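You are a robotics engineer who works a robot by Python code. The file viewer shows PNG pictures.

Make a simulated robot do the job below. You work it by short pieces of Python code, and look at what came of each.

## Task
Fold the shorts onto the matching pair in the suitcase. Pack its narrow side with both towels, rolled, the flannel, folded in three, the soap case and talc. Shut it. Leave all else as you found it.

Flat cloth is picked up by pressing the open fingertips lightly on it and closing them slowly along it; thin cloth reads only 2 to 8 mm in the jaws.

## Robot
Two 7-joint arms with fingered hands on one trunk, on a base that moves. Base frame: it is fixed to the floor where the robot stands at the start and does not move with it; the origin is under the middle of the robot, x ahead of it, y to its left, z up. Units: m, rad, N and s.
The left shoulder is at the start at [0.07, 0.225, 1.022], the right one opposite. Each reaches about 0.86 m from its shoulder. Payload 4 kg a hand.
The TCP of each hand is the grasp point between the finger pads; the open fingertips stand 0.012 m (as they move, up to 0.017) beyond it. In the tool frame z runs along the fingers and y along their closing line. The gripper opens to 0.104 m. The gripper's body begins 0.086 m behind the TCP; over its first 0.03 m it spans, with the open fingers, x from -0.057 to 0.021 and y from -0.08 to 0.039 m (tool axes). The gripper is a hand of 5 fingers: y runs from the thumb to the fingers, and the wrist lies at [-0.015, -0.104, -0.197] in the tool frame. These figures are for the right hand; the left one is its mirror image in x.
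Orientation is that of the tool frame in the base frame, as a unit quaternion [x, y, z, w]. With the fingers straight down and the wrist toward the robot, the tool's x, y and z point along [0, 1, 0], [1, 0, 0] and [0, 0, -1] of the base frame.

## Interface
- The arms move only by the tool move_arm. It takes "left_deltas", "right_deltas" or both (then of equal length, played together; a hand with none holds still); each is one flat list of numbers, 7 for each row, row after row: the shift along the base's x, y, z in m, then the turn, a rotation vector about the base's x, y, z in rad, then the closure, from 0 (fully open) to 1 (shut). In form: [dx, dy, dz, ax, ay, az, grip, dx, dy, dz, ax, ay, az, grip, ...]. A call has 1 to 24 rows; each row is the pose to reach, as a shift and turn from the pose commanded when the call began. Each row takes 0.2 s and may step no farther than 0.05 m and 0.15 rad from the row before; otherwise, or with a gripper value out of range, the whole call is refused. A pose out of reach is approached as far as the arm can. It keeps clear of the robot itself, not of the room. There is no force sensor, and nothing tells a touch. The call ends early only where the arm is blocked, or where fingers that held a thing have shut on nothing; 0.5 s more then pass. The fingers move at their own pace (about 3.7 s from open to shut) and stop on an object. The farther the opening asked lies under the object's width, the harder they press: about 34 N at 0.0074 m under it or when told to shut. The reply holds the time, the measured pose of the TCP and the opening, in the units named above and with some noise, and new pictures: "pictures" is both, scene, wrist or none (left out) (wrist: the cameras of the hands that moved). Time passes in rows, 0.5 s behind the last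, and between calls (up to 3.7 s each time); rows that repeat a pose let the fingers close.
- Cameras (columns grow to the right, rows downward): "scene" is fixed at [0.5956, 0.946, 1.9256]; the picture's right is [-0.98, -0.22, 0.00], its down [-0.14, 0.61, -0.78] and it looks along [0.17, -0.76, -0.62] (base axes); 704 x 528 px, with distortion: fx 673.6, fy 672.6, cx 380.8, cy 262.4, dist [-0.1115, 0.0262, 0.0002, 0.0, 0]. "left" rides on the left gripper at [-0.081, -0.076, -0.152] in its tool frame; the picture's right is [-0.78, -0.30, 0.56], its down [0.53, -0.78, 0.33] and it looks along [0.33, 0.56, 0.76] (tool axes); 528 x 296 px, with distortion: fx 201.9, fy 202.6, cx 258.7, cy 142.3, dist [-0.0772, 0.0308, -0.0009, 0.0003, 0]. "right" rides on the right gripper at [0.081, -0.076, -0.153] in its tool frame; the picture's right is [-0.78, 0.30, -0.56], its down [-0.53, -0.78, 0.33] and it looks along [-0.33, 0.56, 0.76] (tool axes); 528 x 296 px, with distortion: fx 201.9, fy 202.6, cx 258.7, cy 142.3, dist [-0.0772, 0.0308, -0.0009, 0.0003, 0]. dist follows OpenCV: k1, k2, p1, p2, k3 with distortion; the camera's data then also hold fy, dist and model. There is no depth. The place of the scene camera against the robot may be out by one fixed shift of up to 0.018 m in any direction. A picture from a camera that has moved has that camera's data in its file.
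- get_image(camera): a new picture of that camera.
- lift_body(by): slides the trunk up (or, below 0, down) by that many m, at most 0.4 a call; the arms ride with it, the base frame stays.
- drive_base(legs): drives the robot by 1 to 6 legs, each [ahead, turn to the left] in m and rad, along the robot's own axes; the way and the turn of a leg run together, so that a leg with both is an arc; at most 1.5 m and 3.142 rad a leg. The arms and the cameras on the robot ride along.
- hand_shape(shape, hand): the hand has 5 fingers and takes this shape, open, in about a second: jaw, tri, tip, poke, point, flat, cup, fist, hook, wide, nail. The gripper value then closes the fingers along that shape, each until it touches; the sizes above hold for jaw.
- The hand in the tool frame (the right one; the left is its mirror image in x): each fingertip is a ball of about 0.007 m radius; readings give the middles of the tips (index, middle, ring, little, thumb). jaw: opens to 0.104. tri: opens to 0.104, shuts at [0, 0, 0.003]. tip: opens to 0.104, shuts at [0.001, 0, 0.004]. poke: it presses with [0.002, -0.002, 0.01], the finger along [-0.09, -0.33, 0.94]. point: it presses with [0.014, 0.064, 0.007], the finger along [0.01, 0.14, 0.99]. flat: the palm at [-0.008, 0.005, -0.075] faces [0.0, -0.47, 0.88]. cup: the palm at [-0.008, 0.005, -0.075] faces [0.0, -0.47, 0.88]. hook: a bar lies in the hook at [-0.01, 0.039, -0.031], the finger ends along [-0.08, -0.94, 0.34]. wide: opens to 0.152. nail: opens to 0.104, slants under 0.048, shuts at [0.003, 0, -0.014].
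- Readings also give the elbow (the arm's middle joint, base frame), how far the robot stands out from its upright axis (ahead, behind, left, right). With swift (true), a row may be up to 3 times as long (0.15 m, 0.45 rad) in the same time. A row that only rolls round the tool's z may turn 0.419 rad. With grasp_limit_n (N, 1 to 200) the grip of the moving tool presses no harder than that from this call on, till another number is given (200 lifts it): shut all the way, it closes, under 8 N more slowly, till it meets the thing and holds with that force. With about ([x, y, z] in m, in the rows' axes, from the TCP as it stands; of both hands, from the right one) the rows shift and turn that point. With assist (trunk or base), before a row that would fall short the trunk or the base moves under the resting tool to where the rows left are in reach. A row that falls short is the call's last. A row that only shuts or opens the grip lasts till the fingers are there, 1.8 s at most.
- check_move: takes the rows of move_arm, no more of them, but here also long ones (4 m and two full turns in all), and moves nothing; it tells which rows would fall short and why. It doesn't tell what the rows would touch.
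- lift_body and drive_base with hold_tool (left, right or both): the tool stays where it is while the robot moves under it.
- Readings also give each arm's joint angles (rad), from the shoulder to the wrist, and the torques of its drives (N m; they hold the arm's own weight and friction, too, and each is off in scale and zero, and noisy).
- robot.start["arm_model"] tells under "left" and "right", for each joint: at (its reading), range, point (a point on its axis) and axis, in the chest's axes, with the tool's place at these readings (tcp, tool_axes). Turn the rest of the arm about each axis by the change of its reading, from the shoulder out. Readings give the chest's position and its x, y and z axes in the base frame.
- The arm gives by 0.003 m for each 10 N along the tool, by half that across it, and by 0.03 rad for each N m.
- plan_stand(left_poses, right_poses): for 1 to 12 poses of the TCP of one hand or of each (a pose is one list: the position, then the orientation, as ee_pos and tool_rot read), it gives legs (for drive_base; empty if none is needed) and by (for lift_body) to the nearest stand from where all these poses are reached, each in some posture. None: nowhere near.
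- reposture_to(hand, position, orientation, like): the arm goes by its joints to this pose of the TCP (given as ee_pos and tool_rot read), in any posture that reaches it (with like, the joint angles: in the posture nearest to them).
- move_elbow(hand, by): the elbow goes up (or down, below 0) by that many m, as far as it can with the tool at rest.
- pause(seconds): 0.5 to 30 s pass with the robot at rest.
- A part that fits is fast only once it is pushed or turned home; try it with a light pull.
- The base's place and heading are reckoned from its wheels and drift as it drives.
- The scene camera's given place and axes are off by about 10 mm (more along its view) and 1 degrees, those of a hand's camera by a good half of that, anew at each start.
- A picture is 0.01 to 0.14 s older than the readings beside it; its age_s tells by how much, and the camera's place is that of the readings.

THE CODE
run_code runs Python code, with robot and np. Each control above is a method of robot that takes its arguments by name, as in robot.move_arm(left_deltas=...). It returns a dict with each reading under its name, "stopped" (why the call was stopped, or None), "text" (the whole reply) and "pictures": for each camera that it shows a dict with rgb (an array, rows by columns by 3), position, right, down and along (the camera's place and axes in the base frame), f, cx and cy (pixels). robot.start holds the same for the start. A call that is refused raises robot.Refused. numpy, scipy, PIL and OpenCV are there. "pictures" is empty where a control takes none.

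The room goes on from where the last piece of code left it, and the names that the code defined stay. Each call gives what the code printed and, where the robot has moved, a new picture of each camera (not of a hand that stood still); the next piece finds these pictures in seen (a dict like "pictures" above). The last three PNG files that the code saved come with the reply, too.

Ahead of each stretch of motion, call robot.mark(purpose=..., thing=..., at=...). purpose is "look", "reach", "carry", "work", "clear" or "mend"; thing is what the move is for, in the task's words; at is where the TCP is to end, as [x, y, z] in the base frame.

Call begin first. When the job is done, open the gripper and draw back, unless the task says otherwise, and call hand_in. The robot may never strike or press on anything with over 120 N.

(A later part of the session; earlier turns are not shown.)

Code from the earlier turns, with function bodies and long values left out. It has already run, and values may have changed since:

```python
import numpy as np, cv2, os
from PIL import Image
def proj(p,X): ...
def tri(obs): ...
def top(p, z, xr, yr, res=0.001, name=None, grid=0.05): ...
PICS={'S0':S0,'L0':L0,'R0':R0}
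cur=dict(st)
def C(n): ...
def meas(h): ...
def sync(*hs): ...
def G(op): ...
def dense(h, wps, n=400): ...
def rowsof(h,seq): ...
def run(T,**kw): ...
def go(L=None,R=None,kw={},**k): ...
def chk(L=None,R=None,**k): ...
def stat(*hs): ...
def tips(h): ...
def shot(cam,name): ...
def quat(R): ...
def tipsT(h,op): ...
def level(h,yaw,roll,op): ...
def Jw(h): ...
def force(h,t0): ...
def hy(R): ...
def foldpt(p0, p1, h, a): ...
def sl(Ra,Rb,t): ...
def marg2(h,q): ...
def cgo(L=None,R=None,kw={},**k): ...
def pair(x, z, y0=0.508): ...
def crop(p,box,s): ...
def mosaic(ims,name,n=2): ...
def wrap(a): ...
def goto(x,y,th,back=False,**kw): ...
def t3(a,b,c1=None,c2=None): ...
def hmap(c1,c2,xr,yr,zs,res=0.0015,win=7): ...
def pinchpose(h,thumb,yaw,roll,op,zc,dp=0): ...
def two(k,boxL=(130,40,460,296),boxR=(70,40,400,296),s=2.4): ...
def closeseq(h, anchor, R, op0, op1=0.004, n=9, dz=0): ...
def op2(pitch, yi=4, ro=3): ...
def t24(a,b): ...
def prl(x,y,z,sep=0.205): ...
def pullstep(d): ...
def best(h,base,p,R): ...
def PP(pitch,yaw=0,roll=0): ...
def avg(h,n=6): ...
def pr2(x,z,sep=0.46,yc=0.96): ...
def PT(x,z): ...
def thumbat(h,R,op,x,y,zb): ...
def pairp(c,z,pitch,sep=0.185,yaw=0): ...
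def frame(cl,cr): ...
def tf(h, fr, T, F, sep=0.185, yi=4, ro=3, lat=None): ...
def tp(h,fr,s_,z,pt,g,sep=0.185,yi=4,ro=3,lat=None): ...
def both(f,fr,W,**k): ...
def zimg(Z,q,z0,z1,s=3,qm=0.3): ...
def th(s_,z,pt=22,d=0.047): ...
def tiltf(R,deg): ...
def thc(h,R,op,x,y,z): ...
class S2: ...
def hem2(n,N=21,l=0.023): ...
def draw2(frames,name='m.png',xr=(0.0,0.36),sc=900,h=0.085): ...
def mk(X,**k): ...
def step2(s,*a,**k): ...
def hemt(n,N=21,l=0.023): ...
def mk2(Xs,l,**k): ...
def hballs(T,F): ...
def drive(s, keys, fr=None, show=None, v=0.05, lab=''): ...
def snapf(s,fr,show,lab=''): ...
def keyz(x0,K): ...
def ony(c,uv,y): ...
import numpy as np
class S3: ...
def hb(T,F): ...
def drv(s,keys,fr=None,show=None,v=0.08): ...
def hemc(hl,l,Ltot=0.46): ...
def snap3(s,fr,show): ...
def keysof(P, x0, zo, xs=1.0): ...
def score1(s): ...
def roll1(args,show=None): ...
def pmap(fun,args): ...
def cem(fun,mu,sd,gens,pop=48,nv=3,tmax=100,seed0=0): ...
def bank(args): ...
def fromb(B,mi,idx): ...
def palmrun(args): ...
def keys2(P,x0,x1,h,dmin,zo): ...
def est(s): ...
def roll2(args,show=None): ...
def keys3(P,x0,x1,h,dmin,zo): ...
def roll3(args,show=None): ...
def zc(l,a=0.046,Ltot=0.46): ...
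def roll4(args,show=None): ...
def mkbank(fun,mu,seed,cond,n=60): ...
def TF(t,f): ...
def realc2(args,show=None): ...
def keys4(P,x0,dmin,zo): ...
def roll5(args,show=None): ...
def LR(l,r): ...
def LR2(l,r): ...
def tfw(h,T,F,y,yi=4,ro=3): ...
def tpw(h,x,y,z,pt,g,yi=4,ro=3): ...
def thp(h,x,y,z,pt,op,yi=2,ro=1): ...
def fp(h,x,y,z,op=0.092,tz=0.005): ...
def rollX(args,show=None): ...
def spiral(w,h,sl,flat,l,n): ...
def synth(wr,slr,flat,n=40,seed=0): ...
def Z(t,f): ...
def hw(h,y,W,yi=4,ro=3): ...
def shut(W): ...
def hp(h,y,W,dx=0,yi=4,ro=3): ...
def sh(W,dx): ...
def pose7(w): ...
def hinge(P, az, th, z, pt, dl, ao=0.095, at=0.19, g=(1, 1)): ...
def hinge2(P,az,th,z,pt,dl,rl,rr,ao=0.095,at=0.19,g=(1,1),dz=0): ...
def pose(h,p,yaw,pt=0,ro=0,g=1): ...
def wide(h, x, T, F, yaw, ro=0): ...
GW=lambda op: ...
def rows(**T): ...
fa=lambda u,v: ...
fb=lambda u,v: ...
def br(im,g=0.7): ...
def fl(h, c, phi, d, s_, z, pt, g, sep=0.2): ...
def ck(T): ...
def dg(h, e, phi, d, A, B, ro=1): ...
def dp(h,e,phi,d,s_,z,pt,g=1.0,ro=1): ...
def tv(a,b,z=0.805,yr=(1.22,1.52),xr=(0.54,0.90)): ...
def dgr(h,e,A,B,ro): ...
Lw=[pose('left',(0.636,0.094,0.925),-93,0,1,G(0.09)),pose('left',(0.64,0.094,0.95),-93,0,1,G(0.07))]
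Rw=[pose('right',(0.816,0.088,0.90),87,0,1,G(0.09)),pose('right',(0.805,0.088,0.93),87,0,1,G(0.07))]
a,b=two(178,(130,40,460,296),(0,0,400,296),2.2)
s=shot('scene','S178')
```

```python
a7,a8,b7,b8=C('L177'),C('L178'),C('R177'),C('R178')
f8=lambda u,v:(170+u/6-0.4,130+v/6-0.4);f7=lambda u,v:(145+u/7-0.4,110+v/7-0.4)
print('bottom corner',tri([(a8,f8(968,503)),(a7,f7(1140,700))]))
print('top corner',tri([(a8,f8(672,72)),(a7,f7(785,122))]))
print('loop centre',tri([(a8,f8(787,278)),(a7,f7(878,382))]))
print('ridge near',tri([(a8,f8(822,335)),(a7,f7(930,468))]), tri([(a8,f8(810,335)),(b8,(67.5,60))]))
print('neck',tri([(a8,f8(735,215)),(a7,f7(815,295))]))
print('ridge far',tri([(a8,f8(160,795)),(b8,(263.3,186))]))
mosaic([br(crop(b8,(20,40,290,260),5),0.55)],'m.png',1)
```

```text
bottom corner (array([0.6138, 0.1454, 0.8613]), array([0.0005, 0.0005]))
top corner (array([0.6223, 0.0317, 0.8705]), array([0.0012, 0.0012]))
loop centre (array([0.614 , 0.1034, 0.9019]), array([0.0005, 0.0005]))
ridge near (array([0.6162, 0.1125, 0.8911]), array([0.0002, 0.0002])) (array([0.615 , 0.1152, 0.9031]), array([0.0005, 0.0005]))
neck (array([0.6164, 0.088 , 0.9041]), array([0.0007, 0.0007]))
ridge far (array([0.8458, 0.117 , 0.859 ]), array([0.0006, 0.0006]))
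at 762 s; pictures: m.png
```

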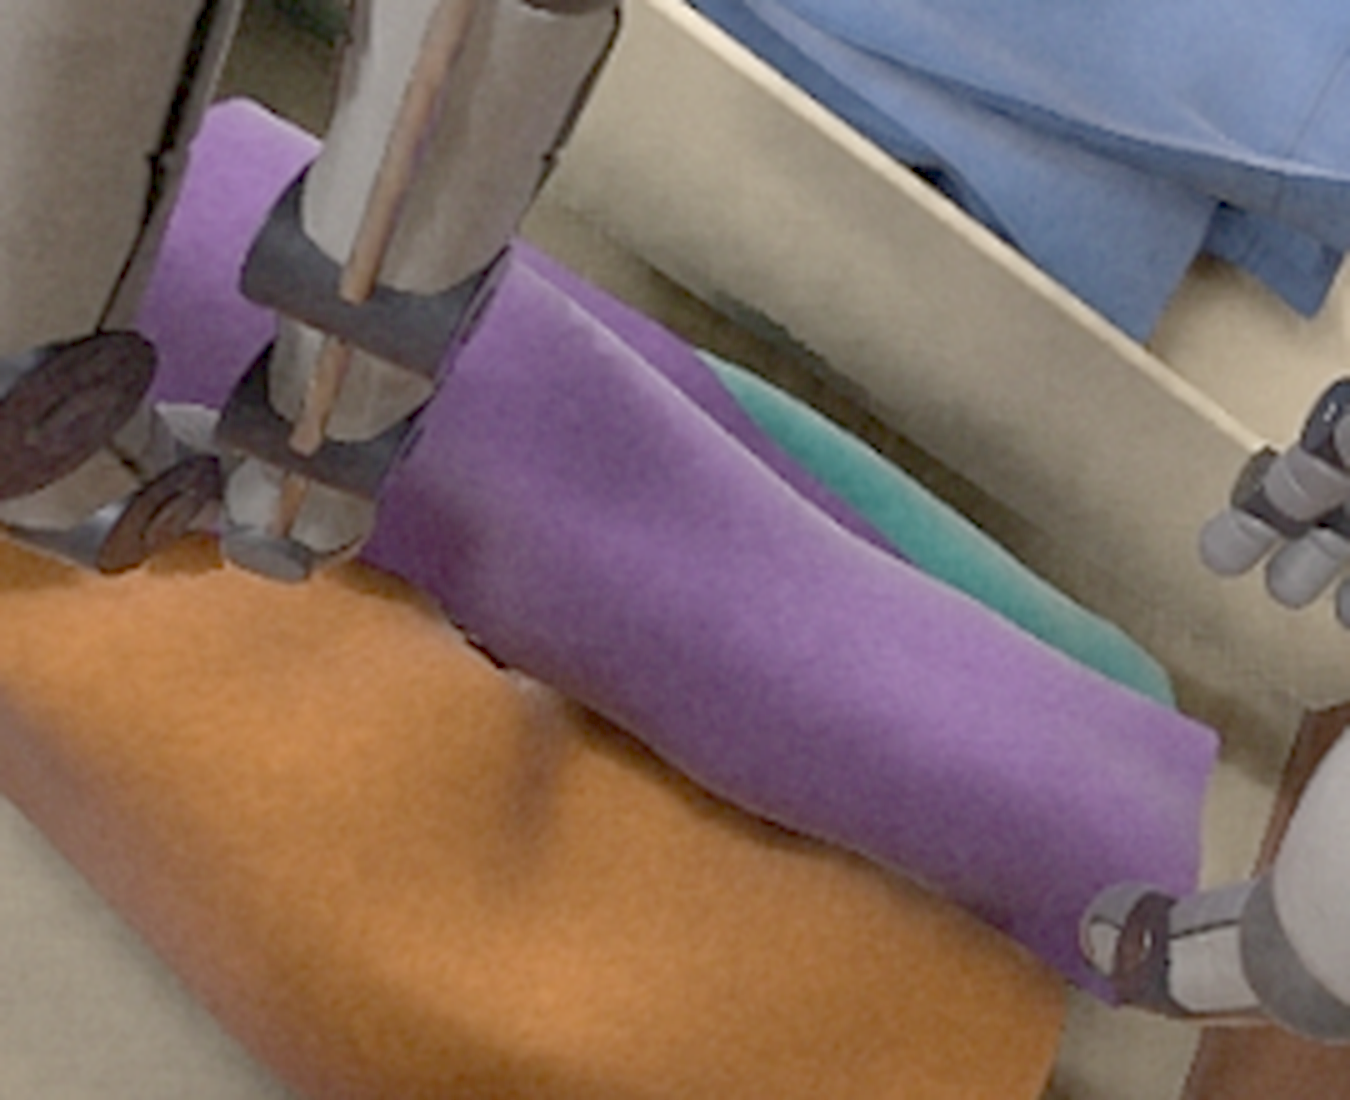

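```python
e=np.array([0.627,0.0])
robot.mark(purpose='mend',thing='flannel, folded in three',at=[0.634,0.135,0.89])
print(cgo(L=[dg('left',e,-3,1,(0.084,0.925),(0.134,0.922)),dg('left',e,-3,1,(0.084,0.890),(0.134,0.886))],v=0.015,gv=0.07,smooth=False))
print(tips('left').round(3))
a,b=two(179,(130,40,460,296),(0,0,400,296),2.2)
Image.open('m.png').save('m0.png')
w1=dg('left',e,-3,1,(0.084,0.890),(0.116,0.888));w2=dg('left',e,-3,1,(0.085,0.8905),(0.0994,0.8900))
print(cgo(L=[w1,(w2[0],w2[1],1.0)],gv=0.05,kw=dict(grasp_limit_n=12)))
print(cur['left_opening'],tips('left').round(3))
a,b=two(180,(130,40,460,296),(0,0,400,296),2.2)
```

```text
True
[[0.625 0.087 0.889]
 [0.642 0.083 0.89 ]
 [0.659 0.083 0.893]
 [0.673 0.081 0.905]
 [0.634 0.135 0.885]]
True
0.015 [[0.624 0.08  0.893]
 [0.642 0.078 0.893]
 [0.659 0.081 0.893]
 [0.674 0.08  0.906]
 [0.631 0.099 0.892]]
at 766 s; pictures: scene, right, left, m0.png, m.png
```

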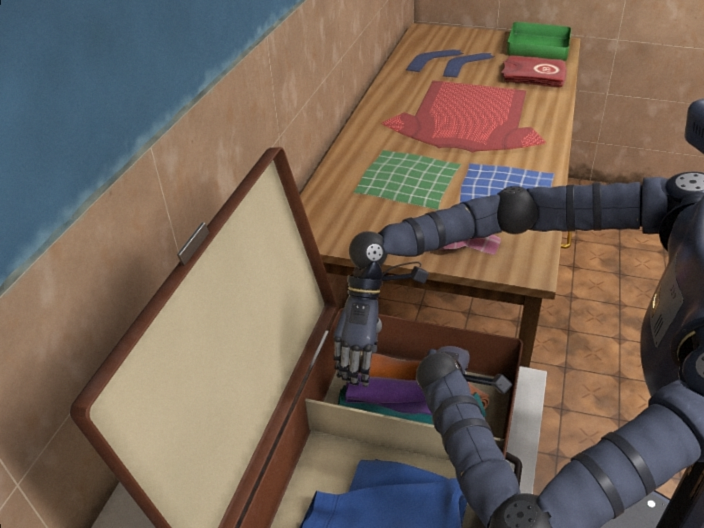

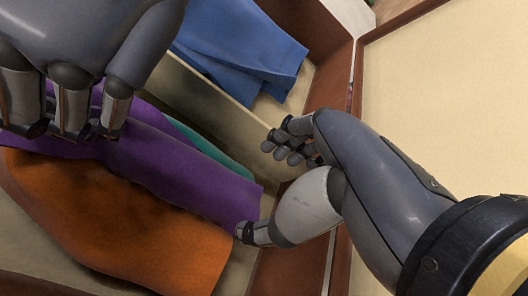

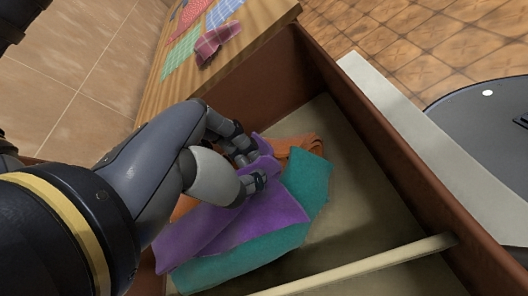

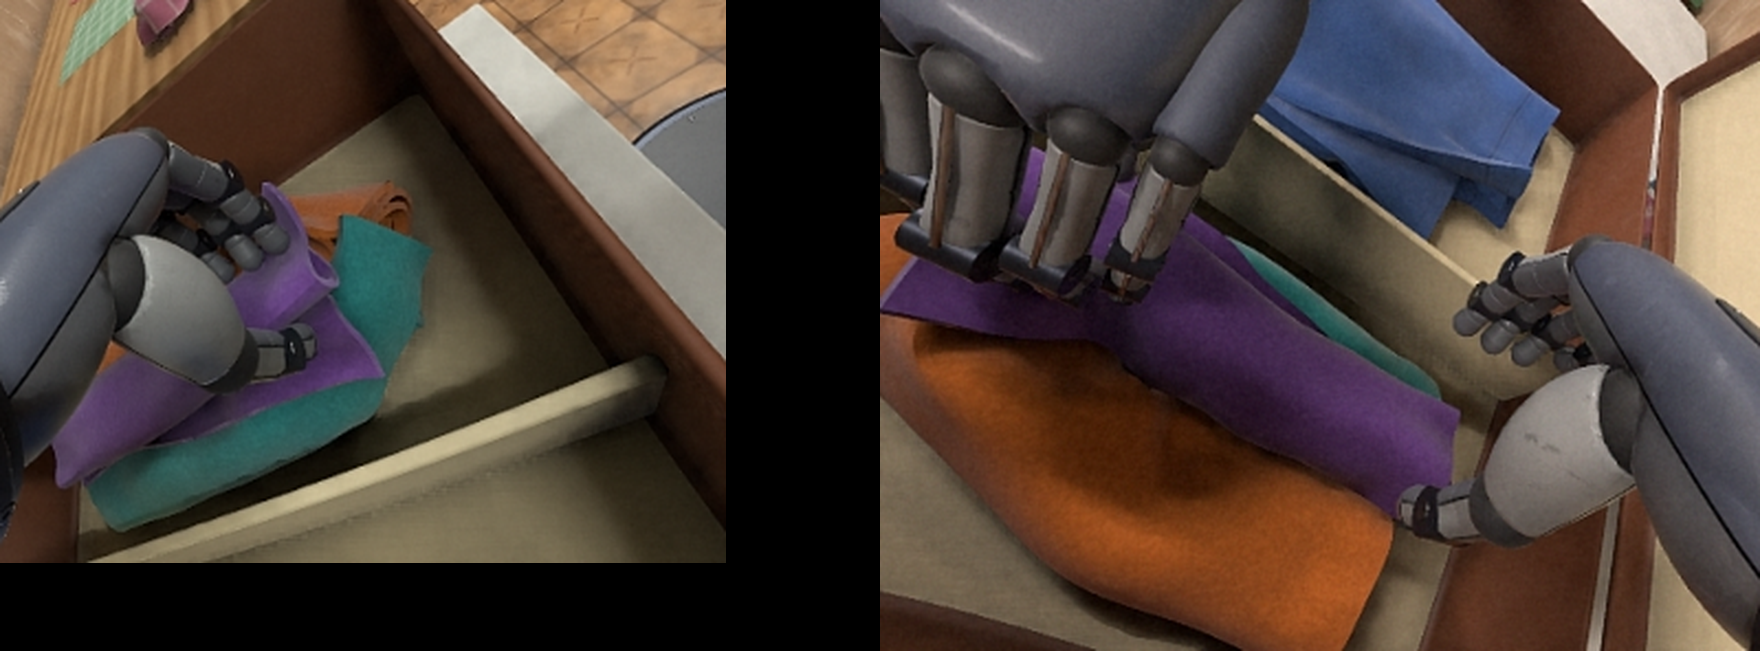

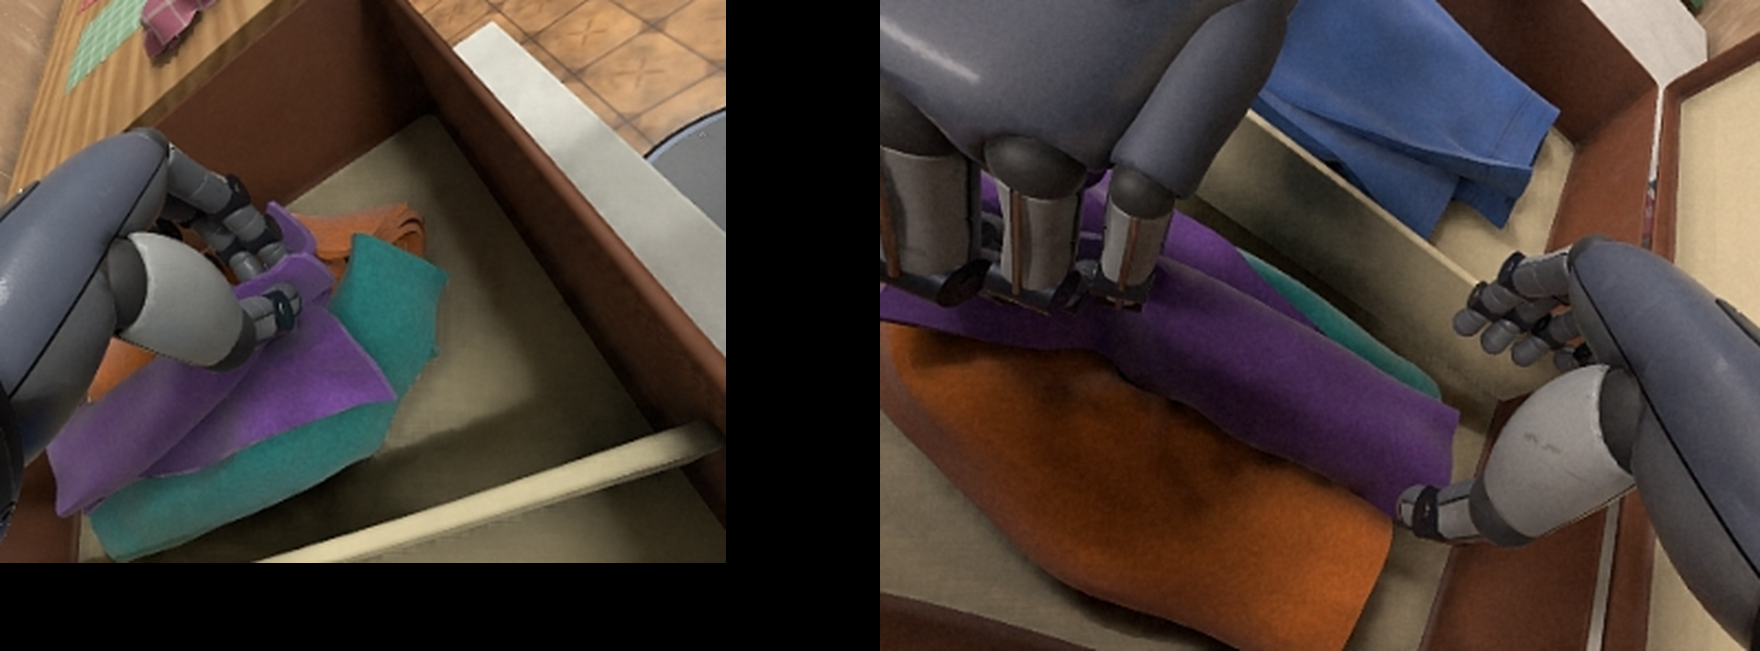

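```python
print(cgo(L=[dp('left',e,-3,1,*w) for w in [(0.097,0.912,-5),(0.120,0.914,-15),(0.134,0.895,-25)]],v=0.012,w=0.1))
print(cur['left_opening'],tips('left').round(3))
a,b=two(181,(130,40,460,296),(0,0,400,296),2.2)
mosaic([br(top(a,0.865,(0.54,0.90),(-0.02,0.20),0.0004,None,0.02),0.6),br(top(b,0.865,(0.54,0.90),(-0.02,0.20),0.0004,None,0.02),0.6)],'t.png')
```

```text
True
0.0099 [[0.628 0.122 0.896]
 [0.645 0.121 0.895]
 [0.663 0.125 0.897]
 [0.677 0.129 0.909]
 [0.633 0.139 0.891]]
at 768 s; pictures: scene, left, m.png, t.png
```

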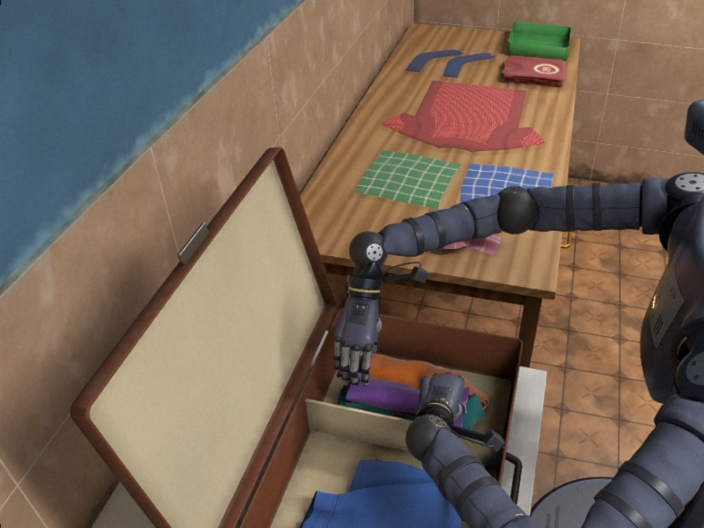

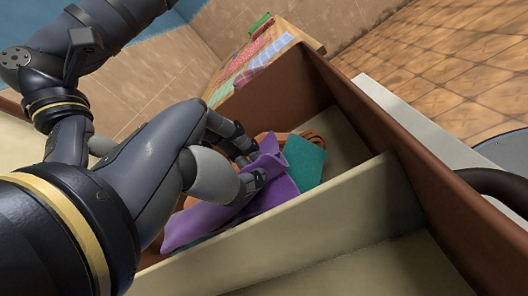

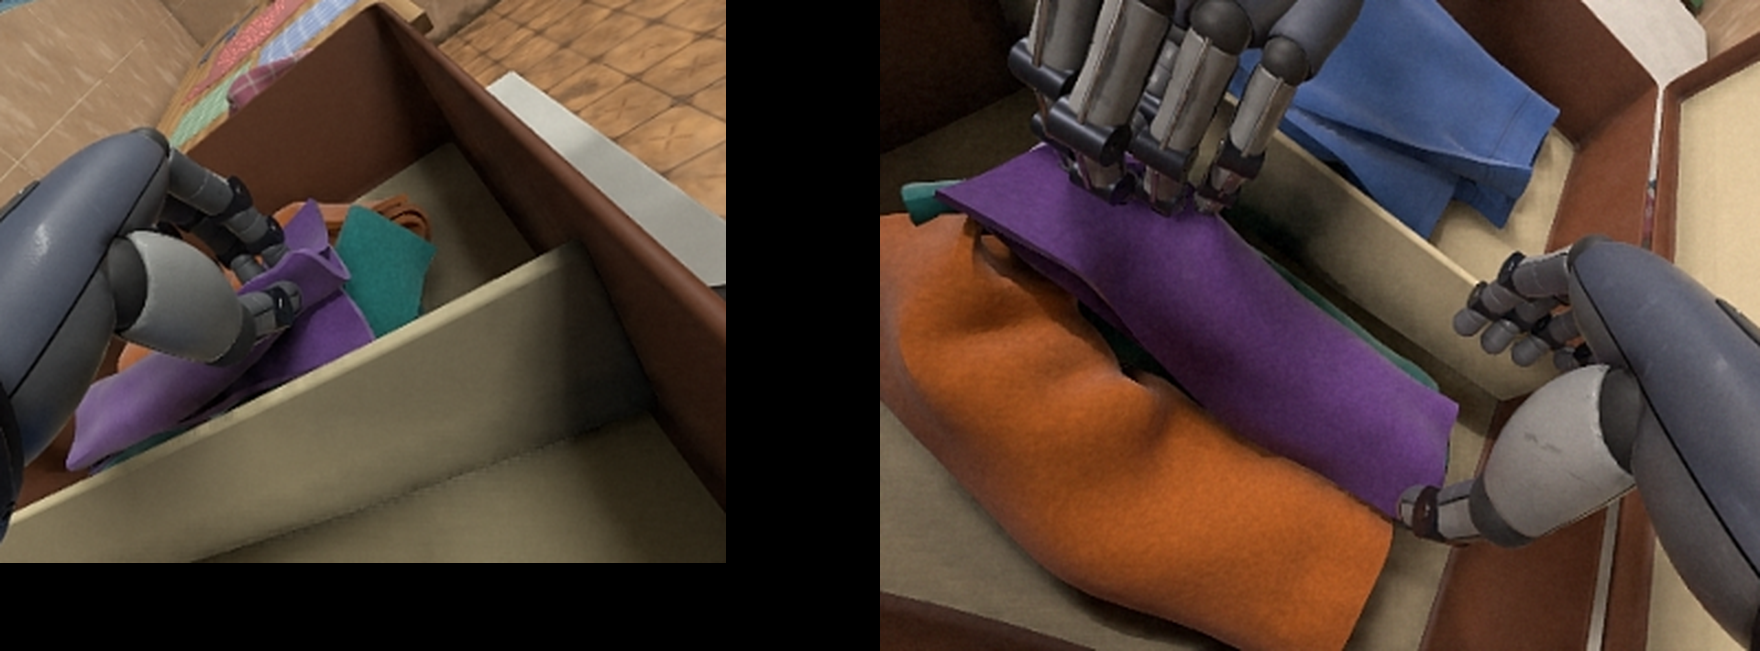

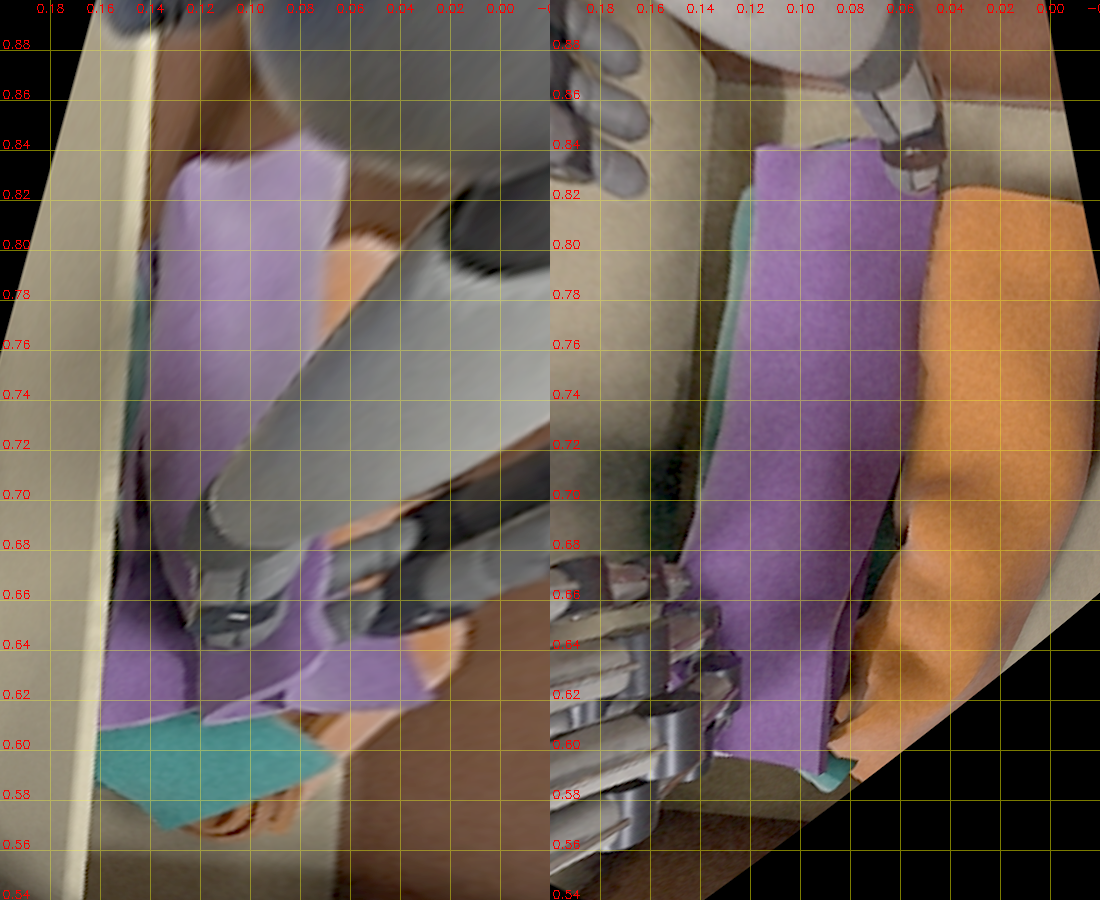

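```python
print(cgo(L=[dp('left',e,-3,1,0.139,0.889,-25)],v=0.01))
robot.mark(purpose='clear',thing='flannel, folded in three',at=[0.635,0.11,0.96])
print(cgo(L=[dg('left',e,-3,1,(0.122,0.903),(0.152,0.885)),dg('left',e,-3,1,(0.112,0.92),(0.164,0.90)),pose('left',(0.635,0.105,0.965),-93,0,1,G(0.07))],v=0.02,gv=0.07))
a,b=two(182,(130,40,460,296),(0,0,400,296),2.2)
mosaic([br(top(a,0.865,(0.54,0.90),(-0.02,0.20),0.0004,None,0.02),0.6),br(top(b,0.865,(0.54,0.90),(-0.02,0.20),0.0004,None,0.02),0.6)],'t.png')
```

```text
True
True
at 772 s; pictures: scene, left, m.png, t.png
```

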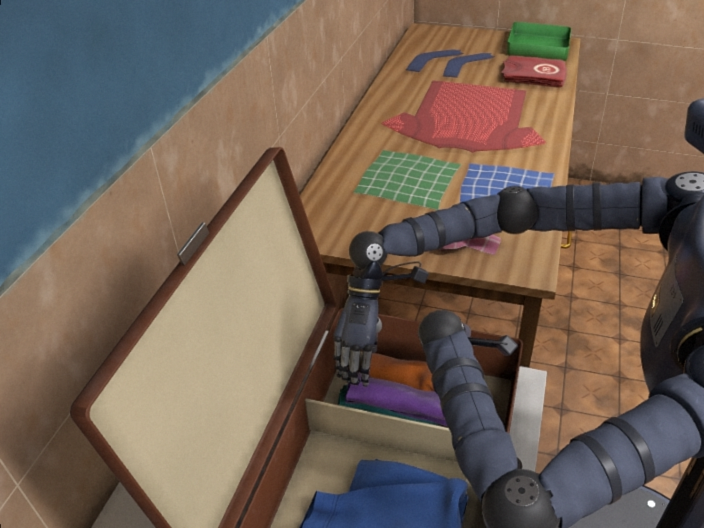

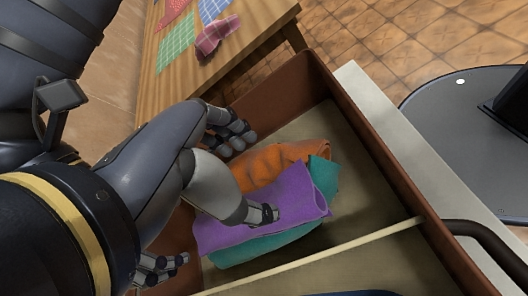

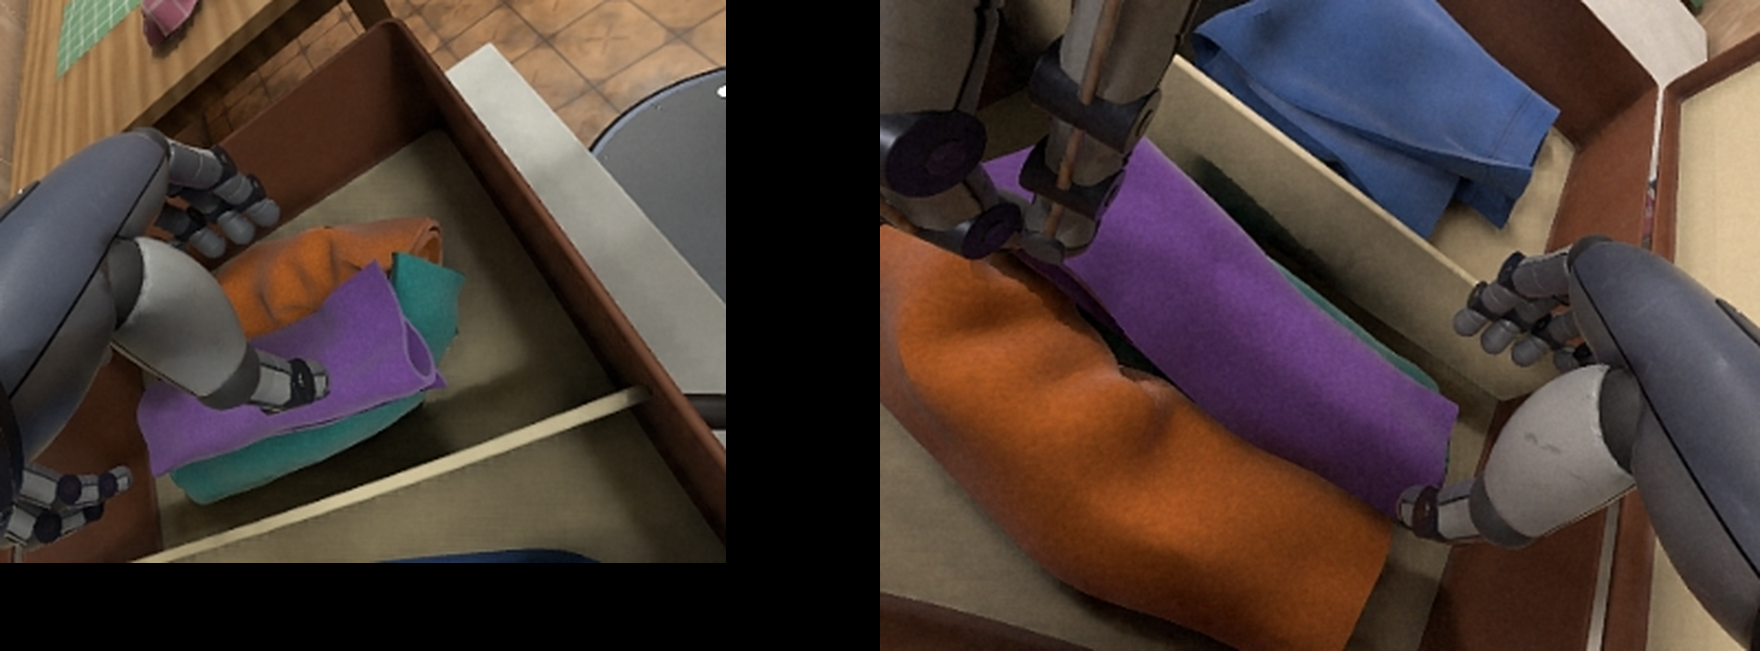

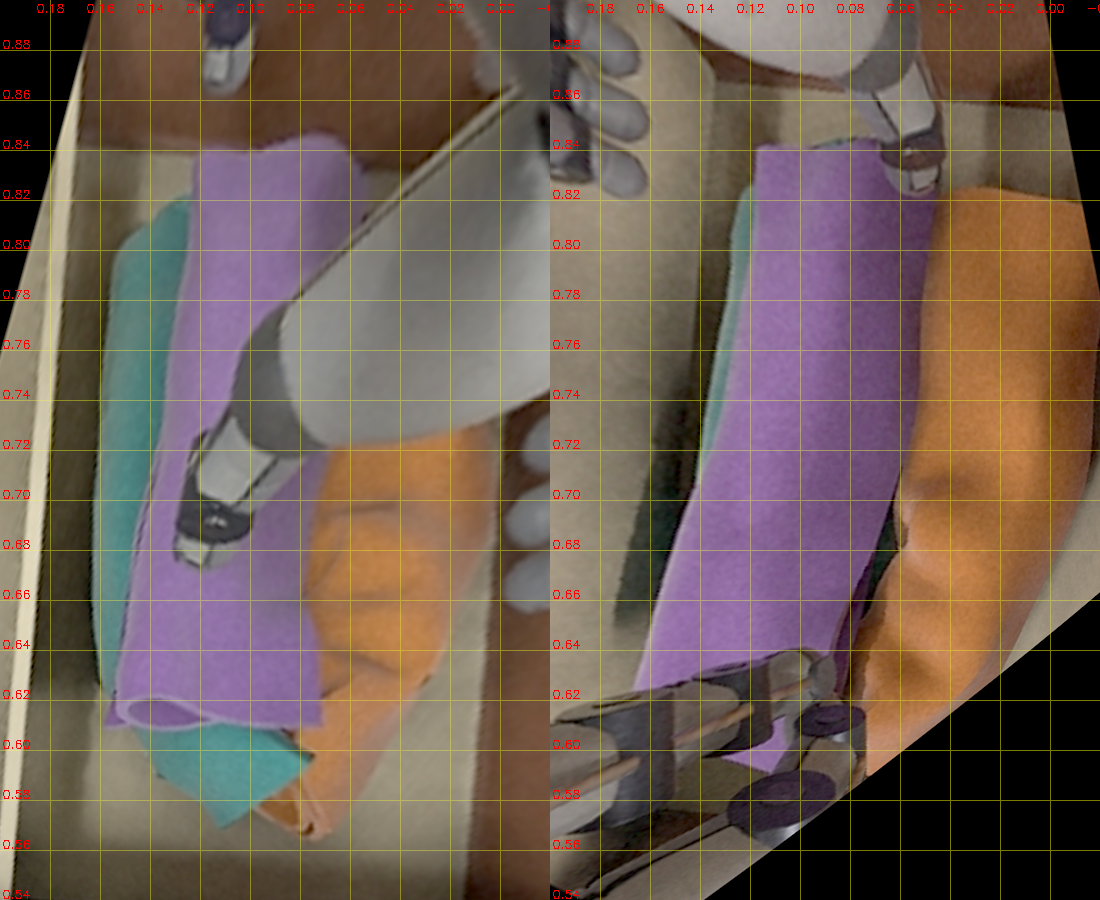

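```python
L_=[]
for n in PICS:
    if n[0] in 'LR':
        try: p=C(n)
        except Exception as ex_: continue
        uv=proj(p,[[1.07,0.52,0.82],[1.11,0.64,0.86]]);d=np.linalg.norm(np.array(p['position'])-[1.07,0.52,0.82])
        if (uv[:,0]>10).all() and (uv[:,0]<518).all() and (uv[:,1]>10).all() and (uv[:,1]<286).all():
            im=p['rgb'].astype(int);u_,v_=uv[0].round().astype(int);w=im[max(v_-25,0):v_+25,max(u_-25,0):u_+25]
            pink=((w[...,0]>w[...,1]*1.45)&(w[...,2]>w[...,1]*1.12)&(w[...,0]>60)&(w[...,0]>w[...,2])).sum()
            L_.append((pink,round(d,2),n,np.round(p['position'],2),uv.round()))
L_.sort(key=lambda t:-t[0])
for t in L_[:24]: print(t[0],t[1],t[2],t[3],t[4].tolist())
ims=[]
for t in L_[:12]:
    p=C(t[2]);c=t[4].mean(0).astype(int);x0=int(np.clip(c[0]-55,0,528-110));y0=int(np.clip(c[1]-50,0,296-100));im=br(crop(p,(x0,y0,x0+110,y0+100),4.5),0.6).copy();cv2.putText(im,f'{t[2]} {x0},{y0}',(4,18),0,0.6,(255,255,0),2);ims.append(im)
mosaic(ims,'m.png',4)
```

```text
396 0.49 R85 [0.68 0.78 0.98] [[387.0, 93.0], [367.0, 28.0]]
372 0.49 R86 [0.68 0.78 0.98] [[387.0, 93.0], [367.0, 29.0]]
349 0.48 R100 [0.71 0.78 0.99] [[381.0, 112.0], [360.0, 49.0]]
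328 0.45 R104 [0.73 0.77 0.97] [[376.0, 114.0], [352.0, 49.0]]
325 0.44 R73 [0.76 0.79 0.99] [[387.0, 119.0], [365.0, 50.0]]
322 0.64 R27 [0.69 1.01 0.99] [[432.0, 151.0], [420.0, 104.0]]
298 0.63 L136 [0.8  1.05 1.03] [[109.0, 44.0], [86.0, 82.0]]
290 0.47 R17 [0.68 0.73 0.97] [[370.0, 101.0], [352.0, 35.0]]
289 0.52 R71 [0.65 0.79 0.97] [[373.0, 97.0], [352.0, 39.0]]
273 0.53 R70 [0.65 0.79 0.97] [[378.0, 91.0], [357.0, 33.0]]
270 0.56 R33 [0.63 0.83 0.98] [[368.0, 72.0], [348.0, 17.0]]
252 0.75 R76 [0.6  1.08 0.99] [[440.0, 120.0], [434.0, 77.0]]
249 0.47 R48 [0.86 0.86 1.06] [[337.0, 250.0], [317.0, 192.0]]
245 0.43 R45 [0.88 0.83 1.05] [[325.0, 265.0], [303.0, 200.0]]
227 0.63 L135 [0.81 1.01 1.12] [[124.0, 61.0], [103.0, 99.0]]
221 0.7 L141 [0.64 1.05 0.95] [[108.0, 91.0], [76.0, 125.0]]
220 0.5 R65 [0.72 0.84 0.96] [[270.0, 100.0], [236.0, 54.0]]
219 0.54 R87 [0.62 0.77 0.98] [[384.0, 74.0], [365.0, 13.0]]
205 0.45 R43 [0.8  0.81 1.03] [[306.0, 220.0], [278.0, 163.0]]
198 0.66 R102 [0.54 0.87 0.98] [[402.0, 74.0], [388.0, 23.0]]
193 0.57 R54 [0.59 0.79 0.99] [[382.0, 83.0], [364.0, 28.0]]
179 0.58 R59 [0.58 0.79 0.97] [[377.0, 77.0], [360.0, 22.0]]
177 0.58 R60 [0.58 0.8  0.98] [[373.0, 83.0], [356.0, 29.0]]
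177 0.56 R66 [0.62 0.79 1.04] [[359.0, 102.0], [340.0, 51.0]]
at 772 s; pictures: m.png
```

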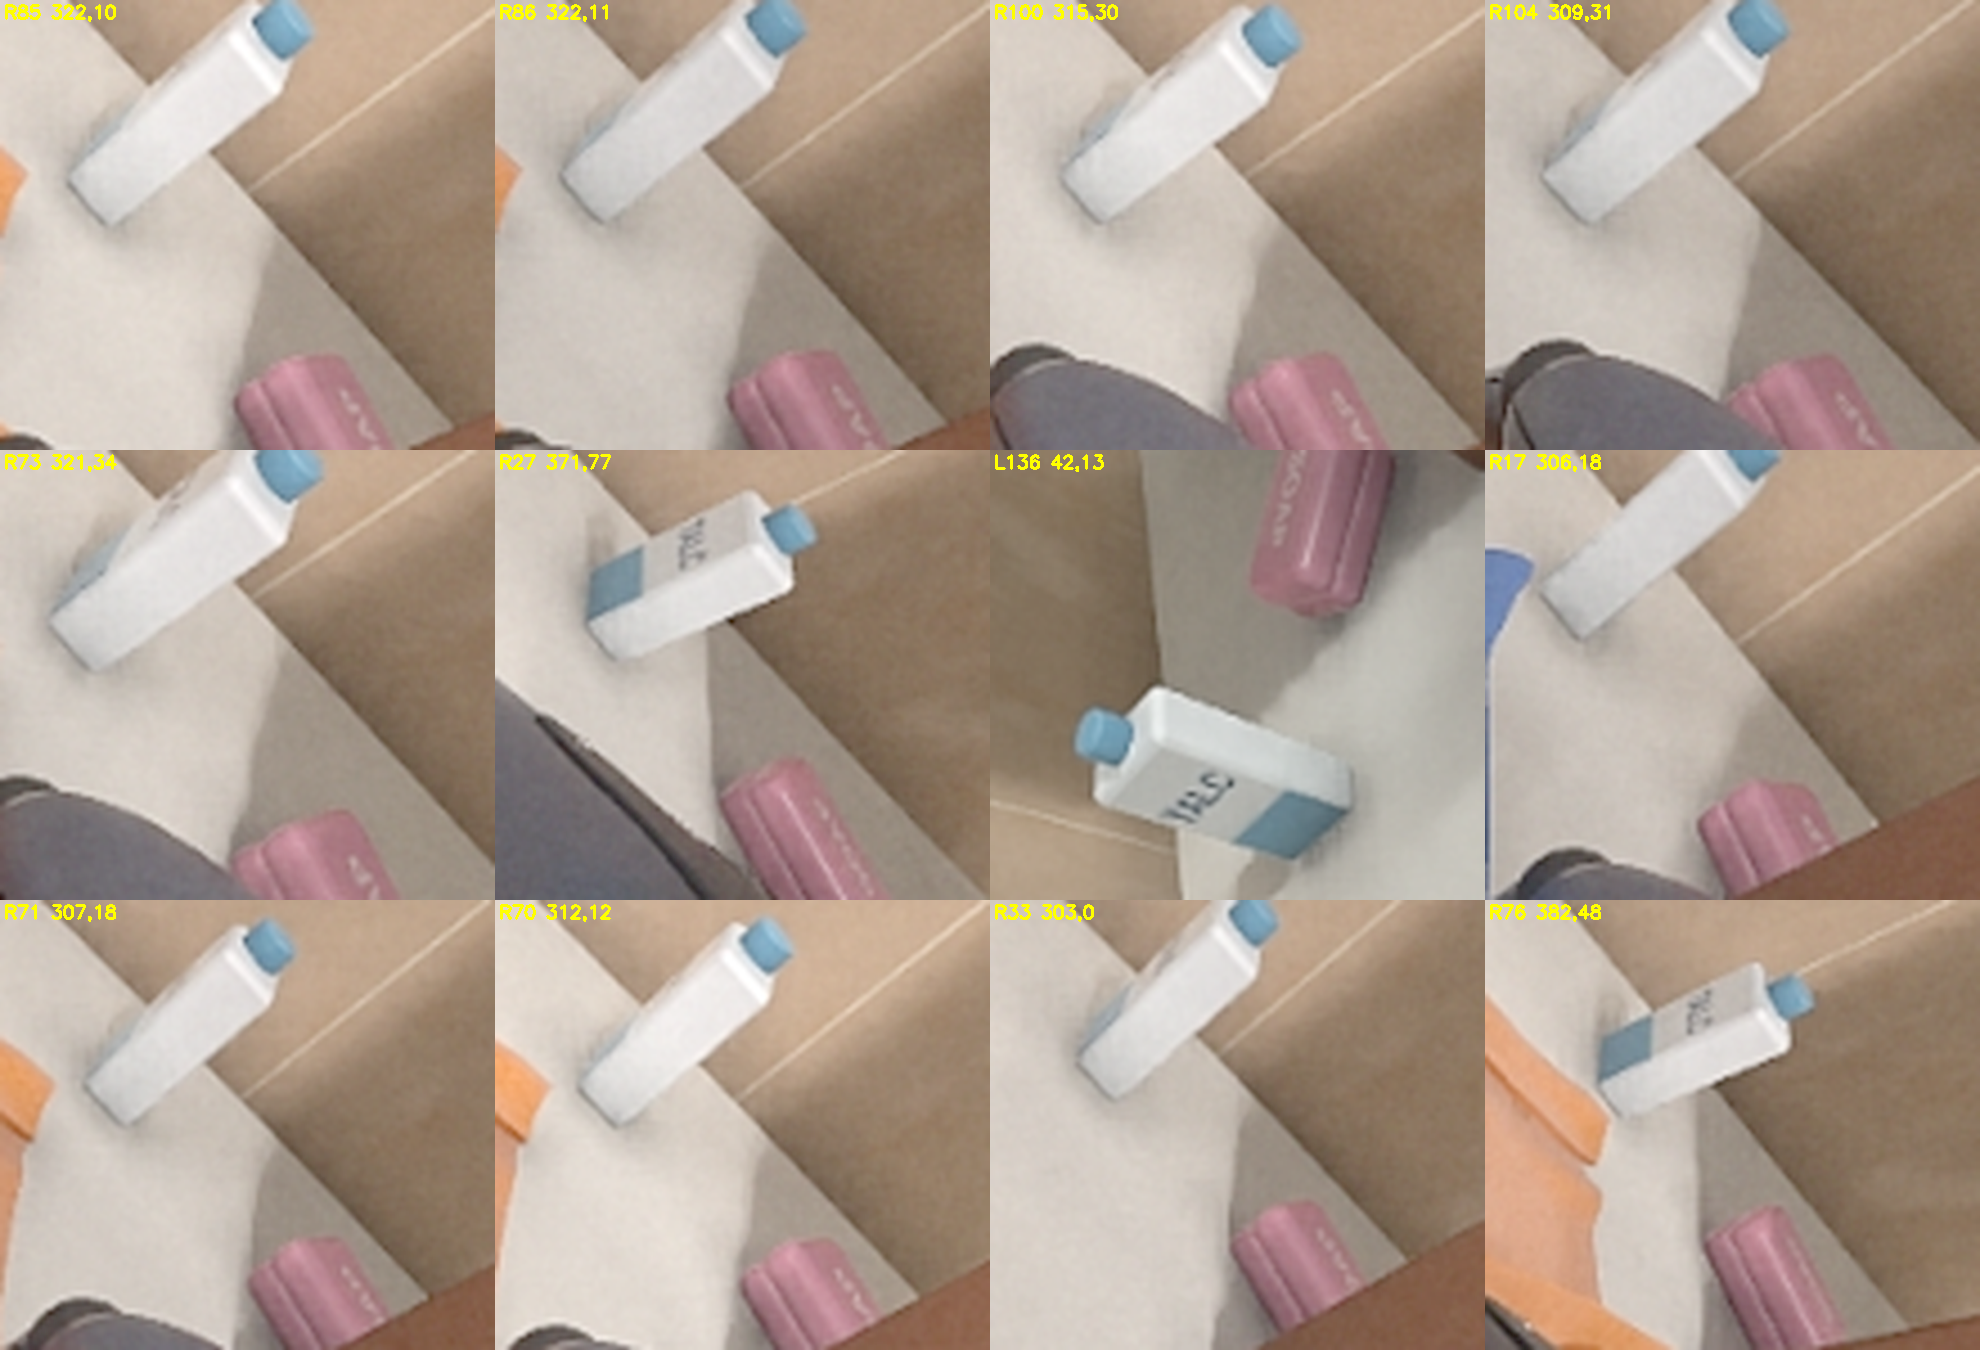

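```python
ims=[]
for n in ['L135','L136','R27','R48','R100','R45']:
    im=br(top(C(n),0.8005,(0.88,1.28),(0.36,0.76),0.00065,None,0.04),0.65).copy();cv2.putText(im,n,(300,600),0,0.8,(0,0,255),2);ims.append(im)
mosaic(ims,'m.png',3)
ims=[]
for n,box in [('L135',(60,0,180,130)),('L136',(40,0,160,130)),('R48',(280,166,400,296)),('R27',(390,70,510,200))]:
    im=br(crop(C(n),box,7),0.6).copy();cv2.putText(im,f'{n} {box[:2]}',(4,18),0,0.6,(255,255,0),2);ims.append(im)
mosaic(ims,'t.png',2)
```

```text
at 772 s; pictures: m.png, t.png
```

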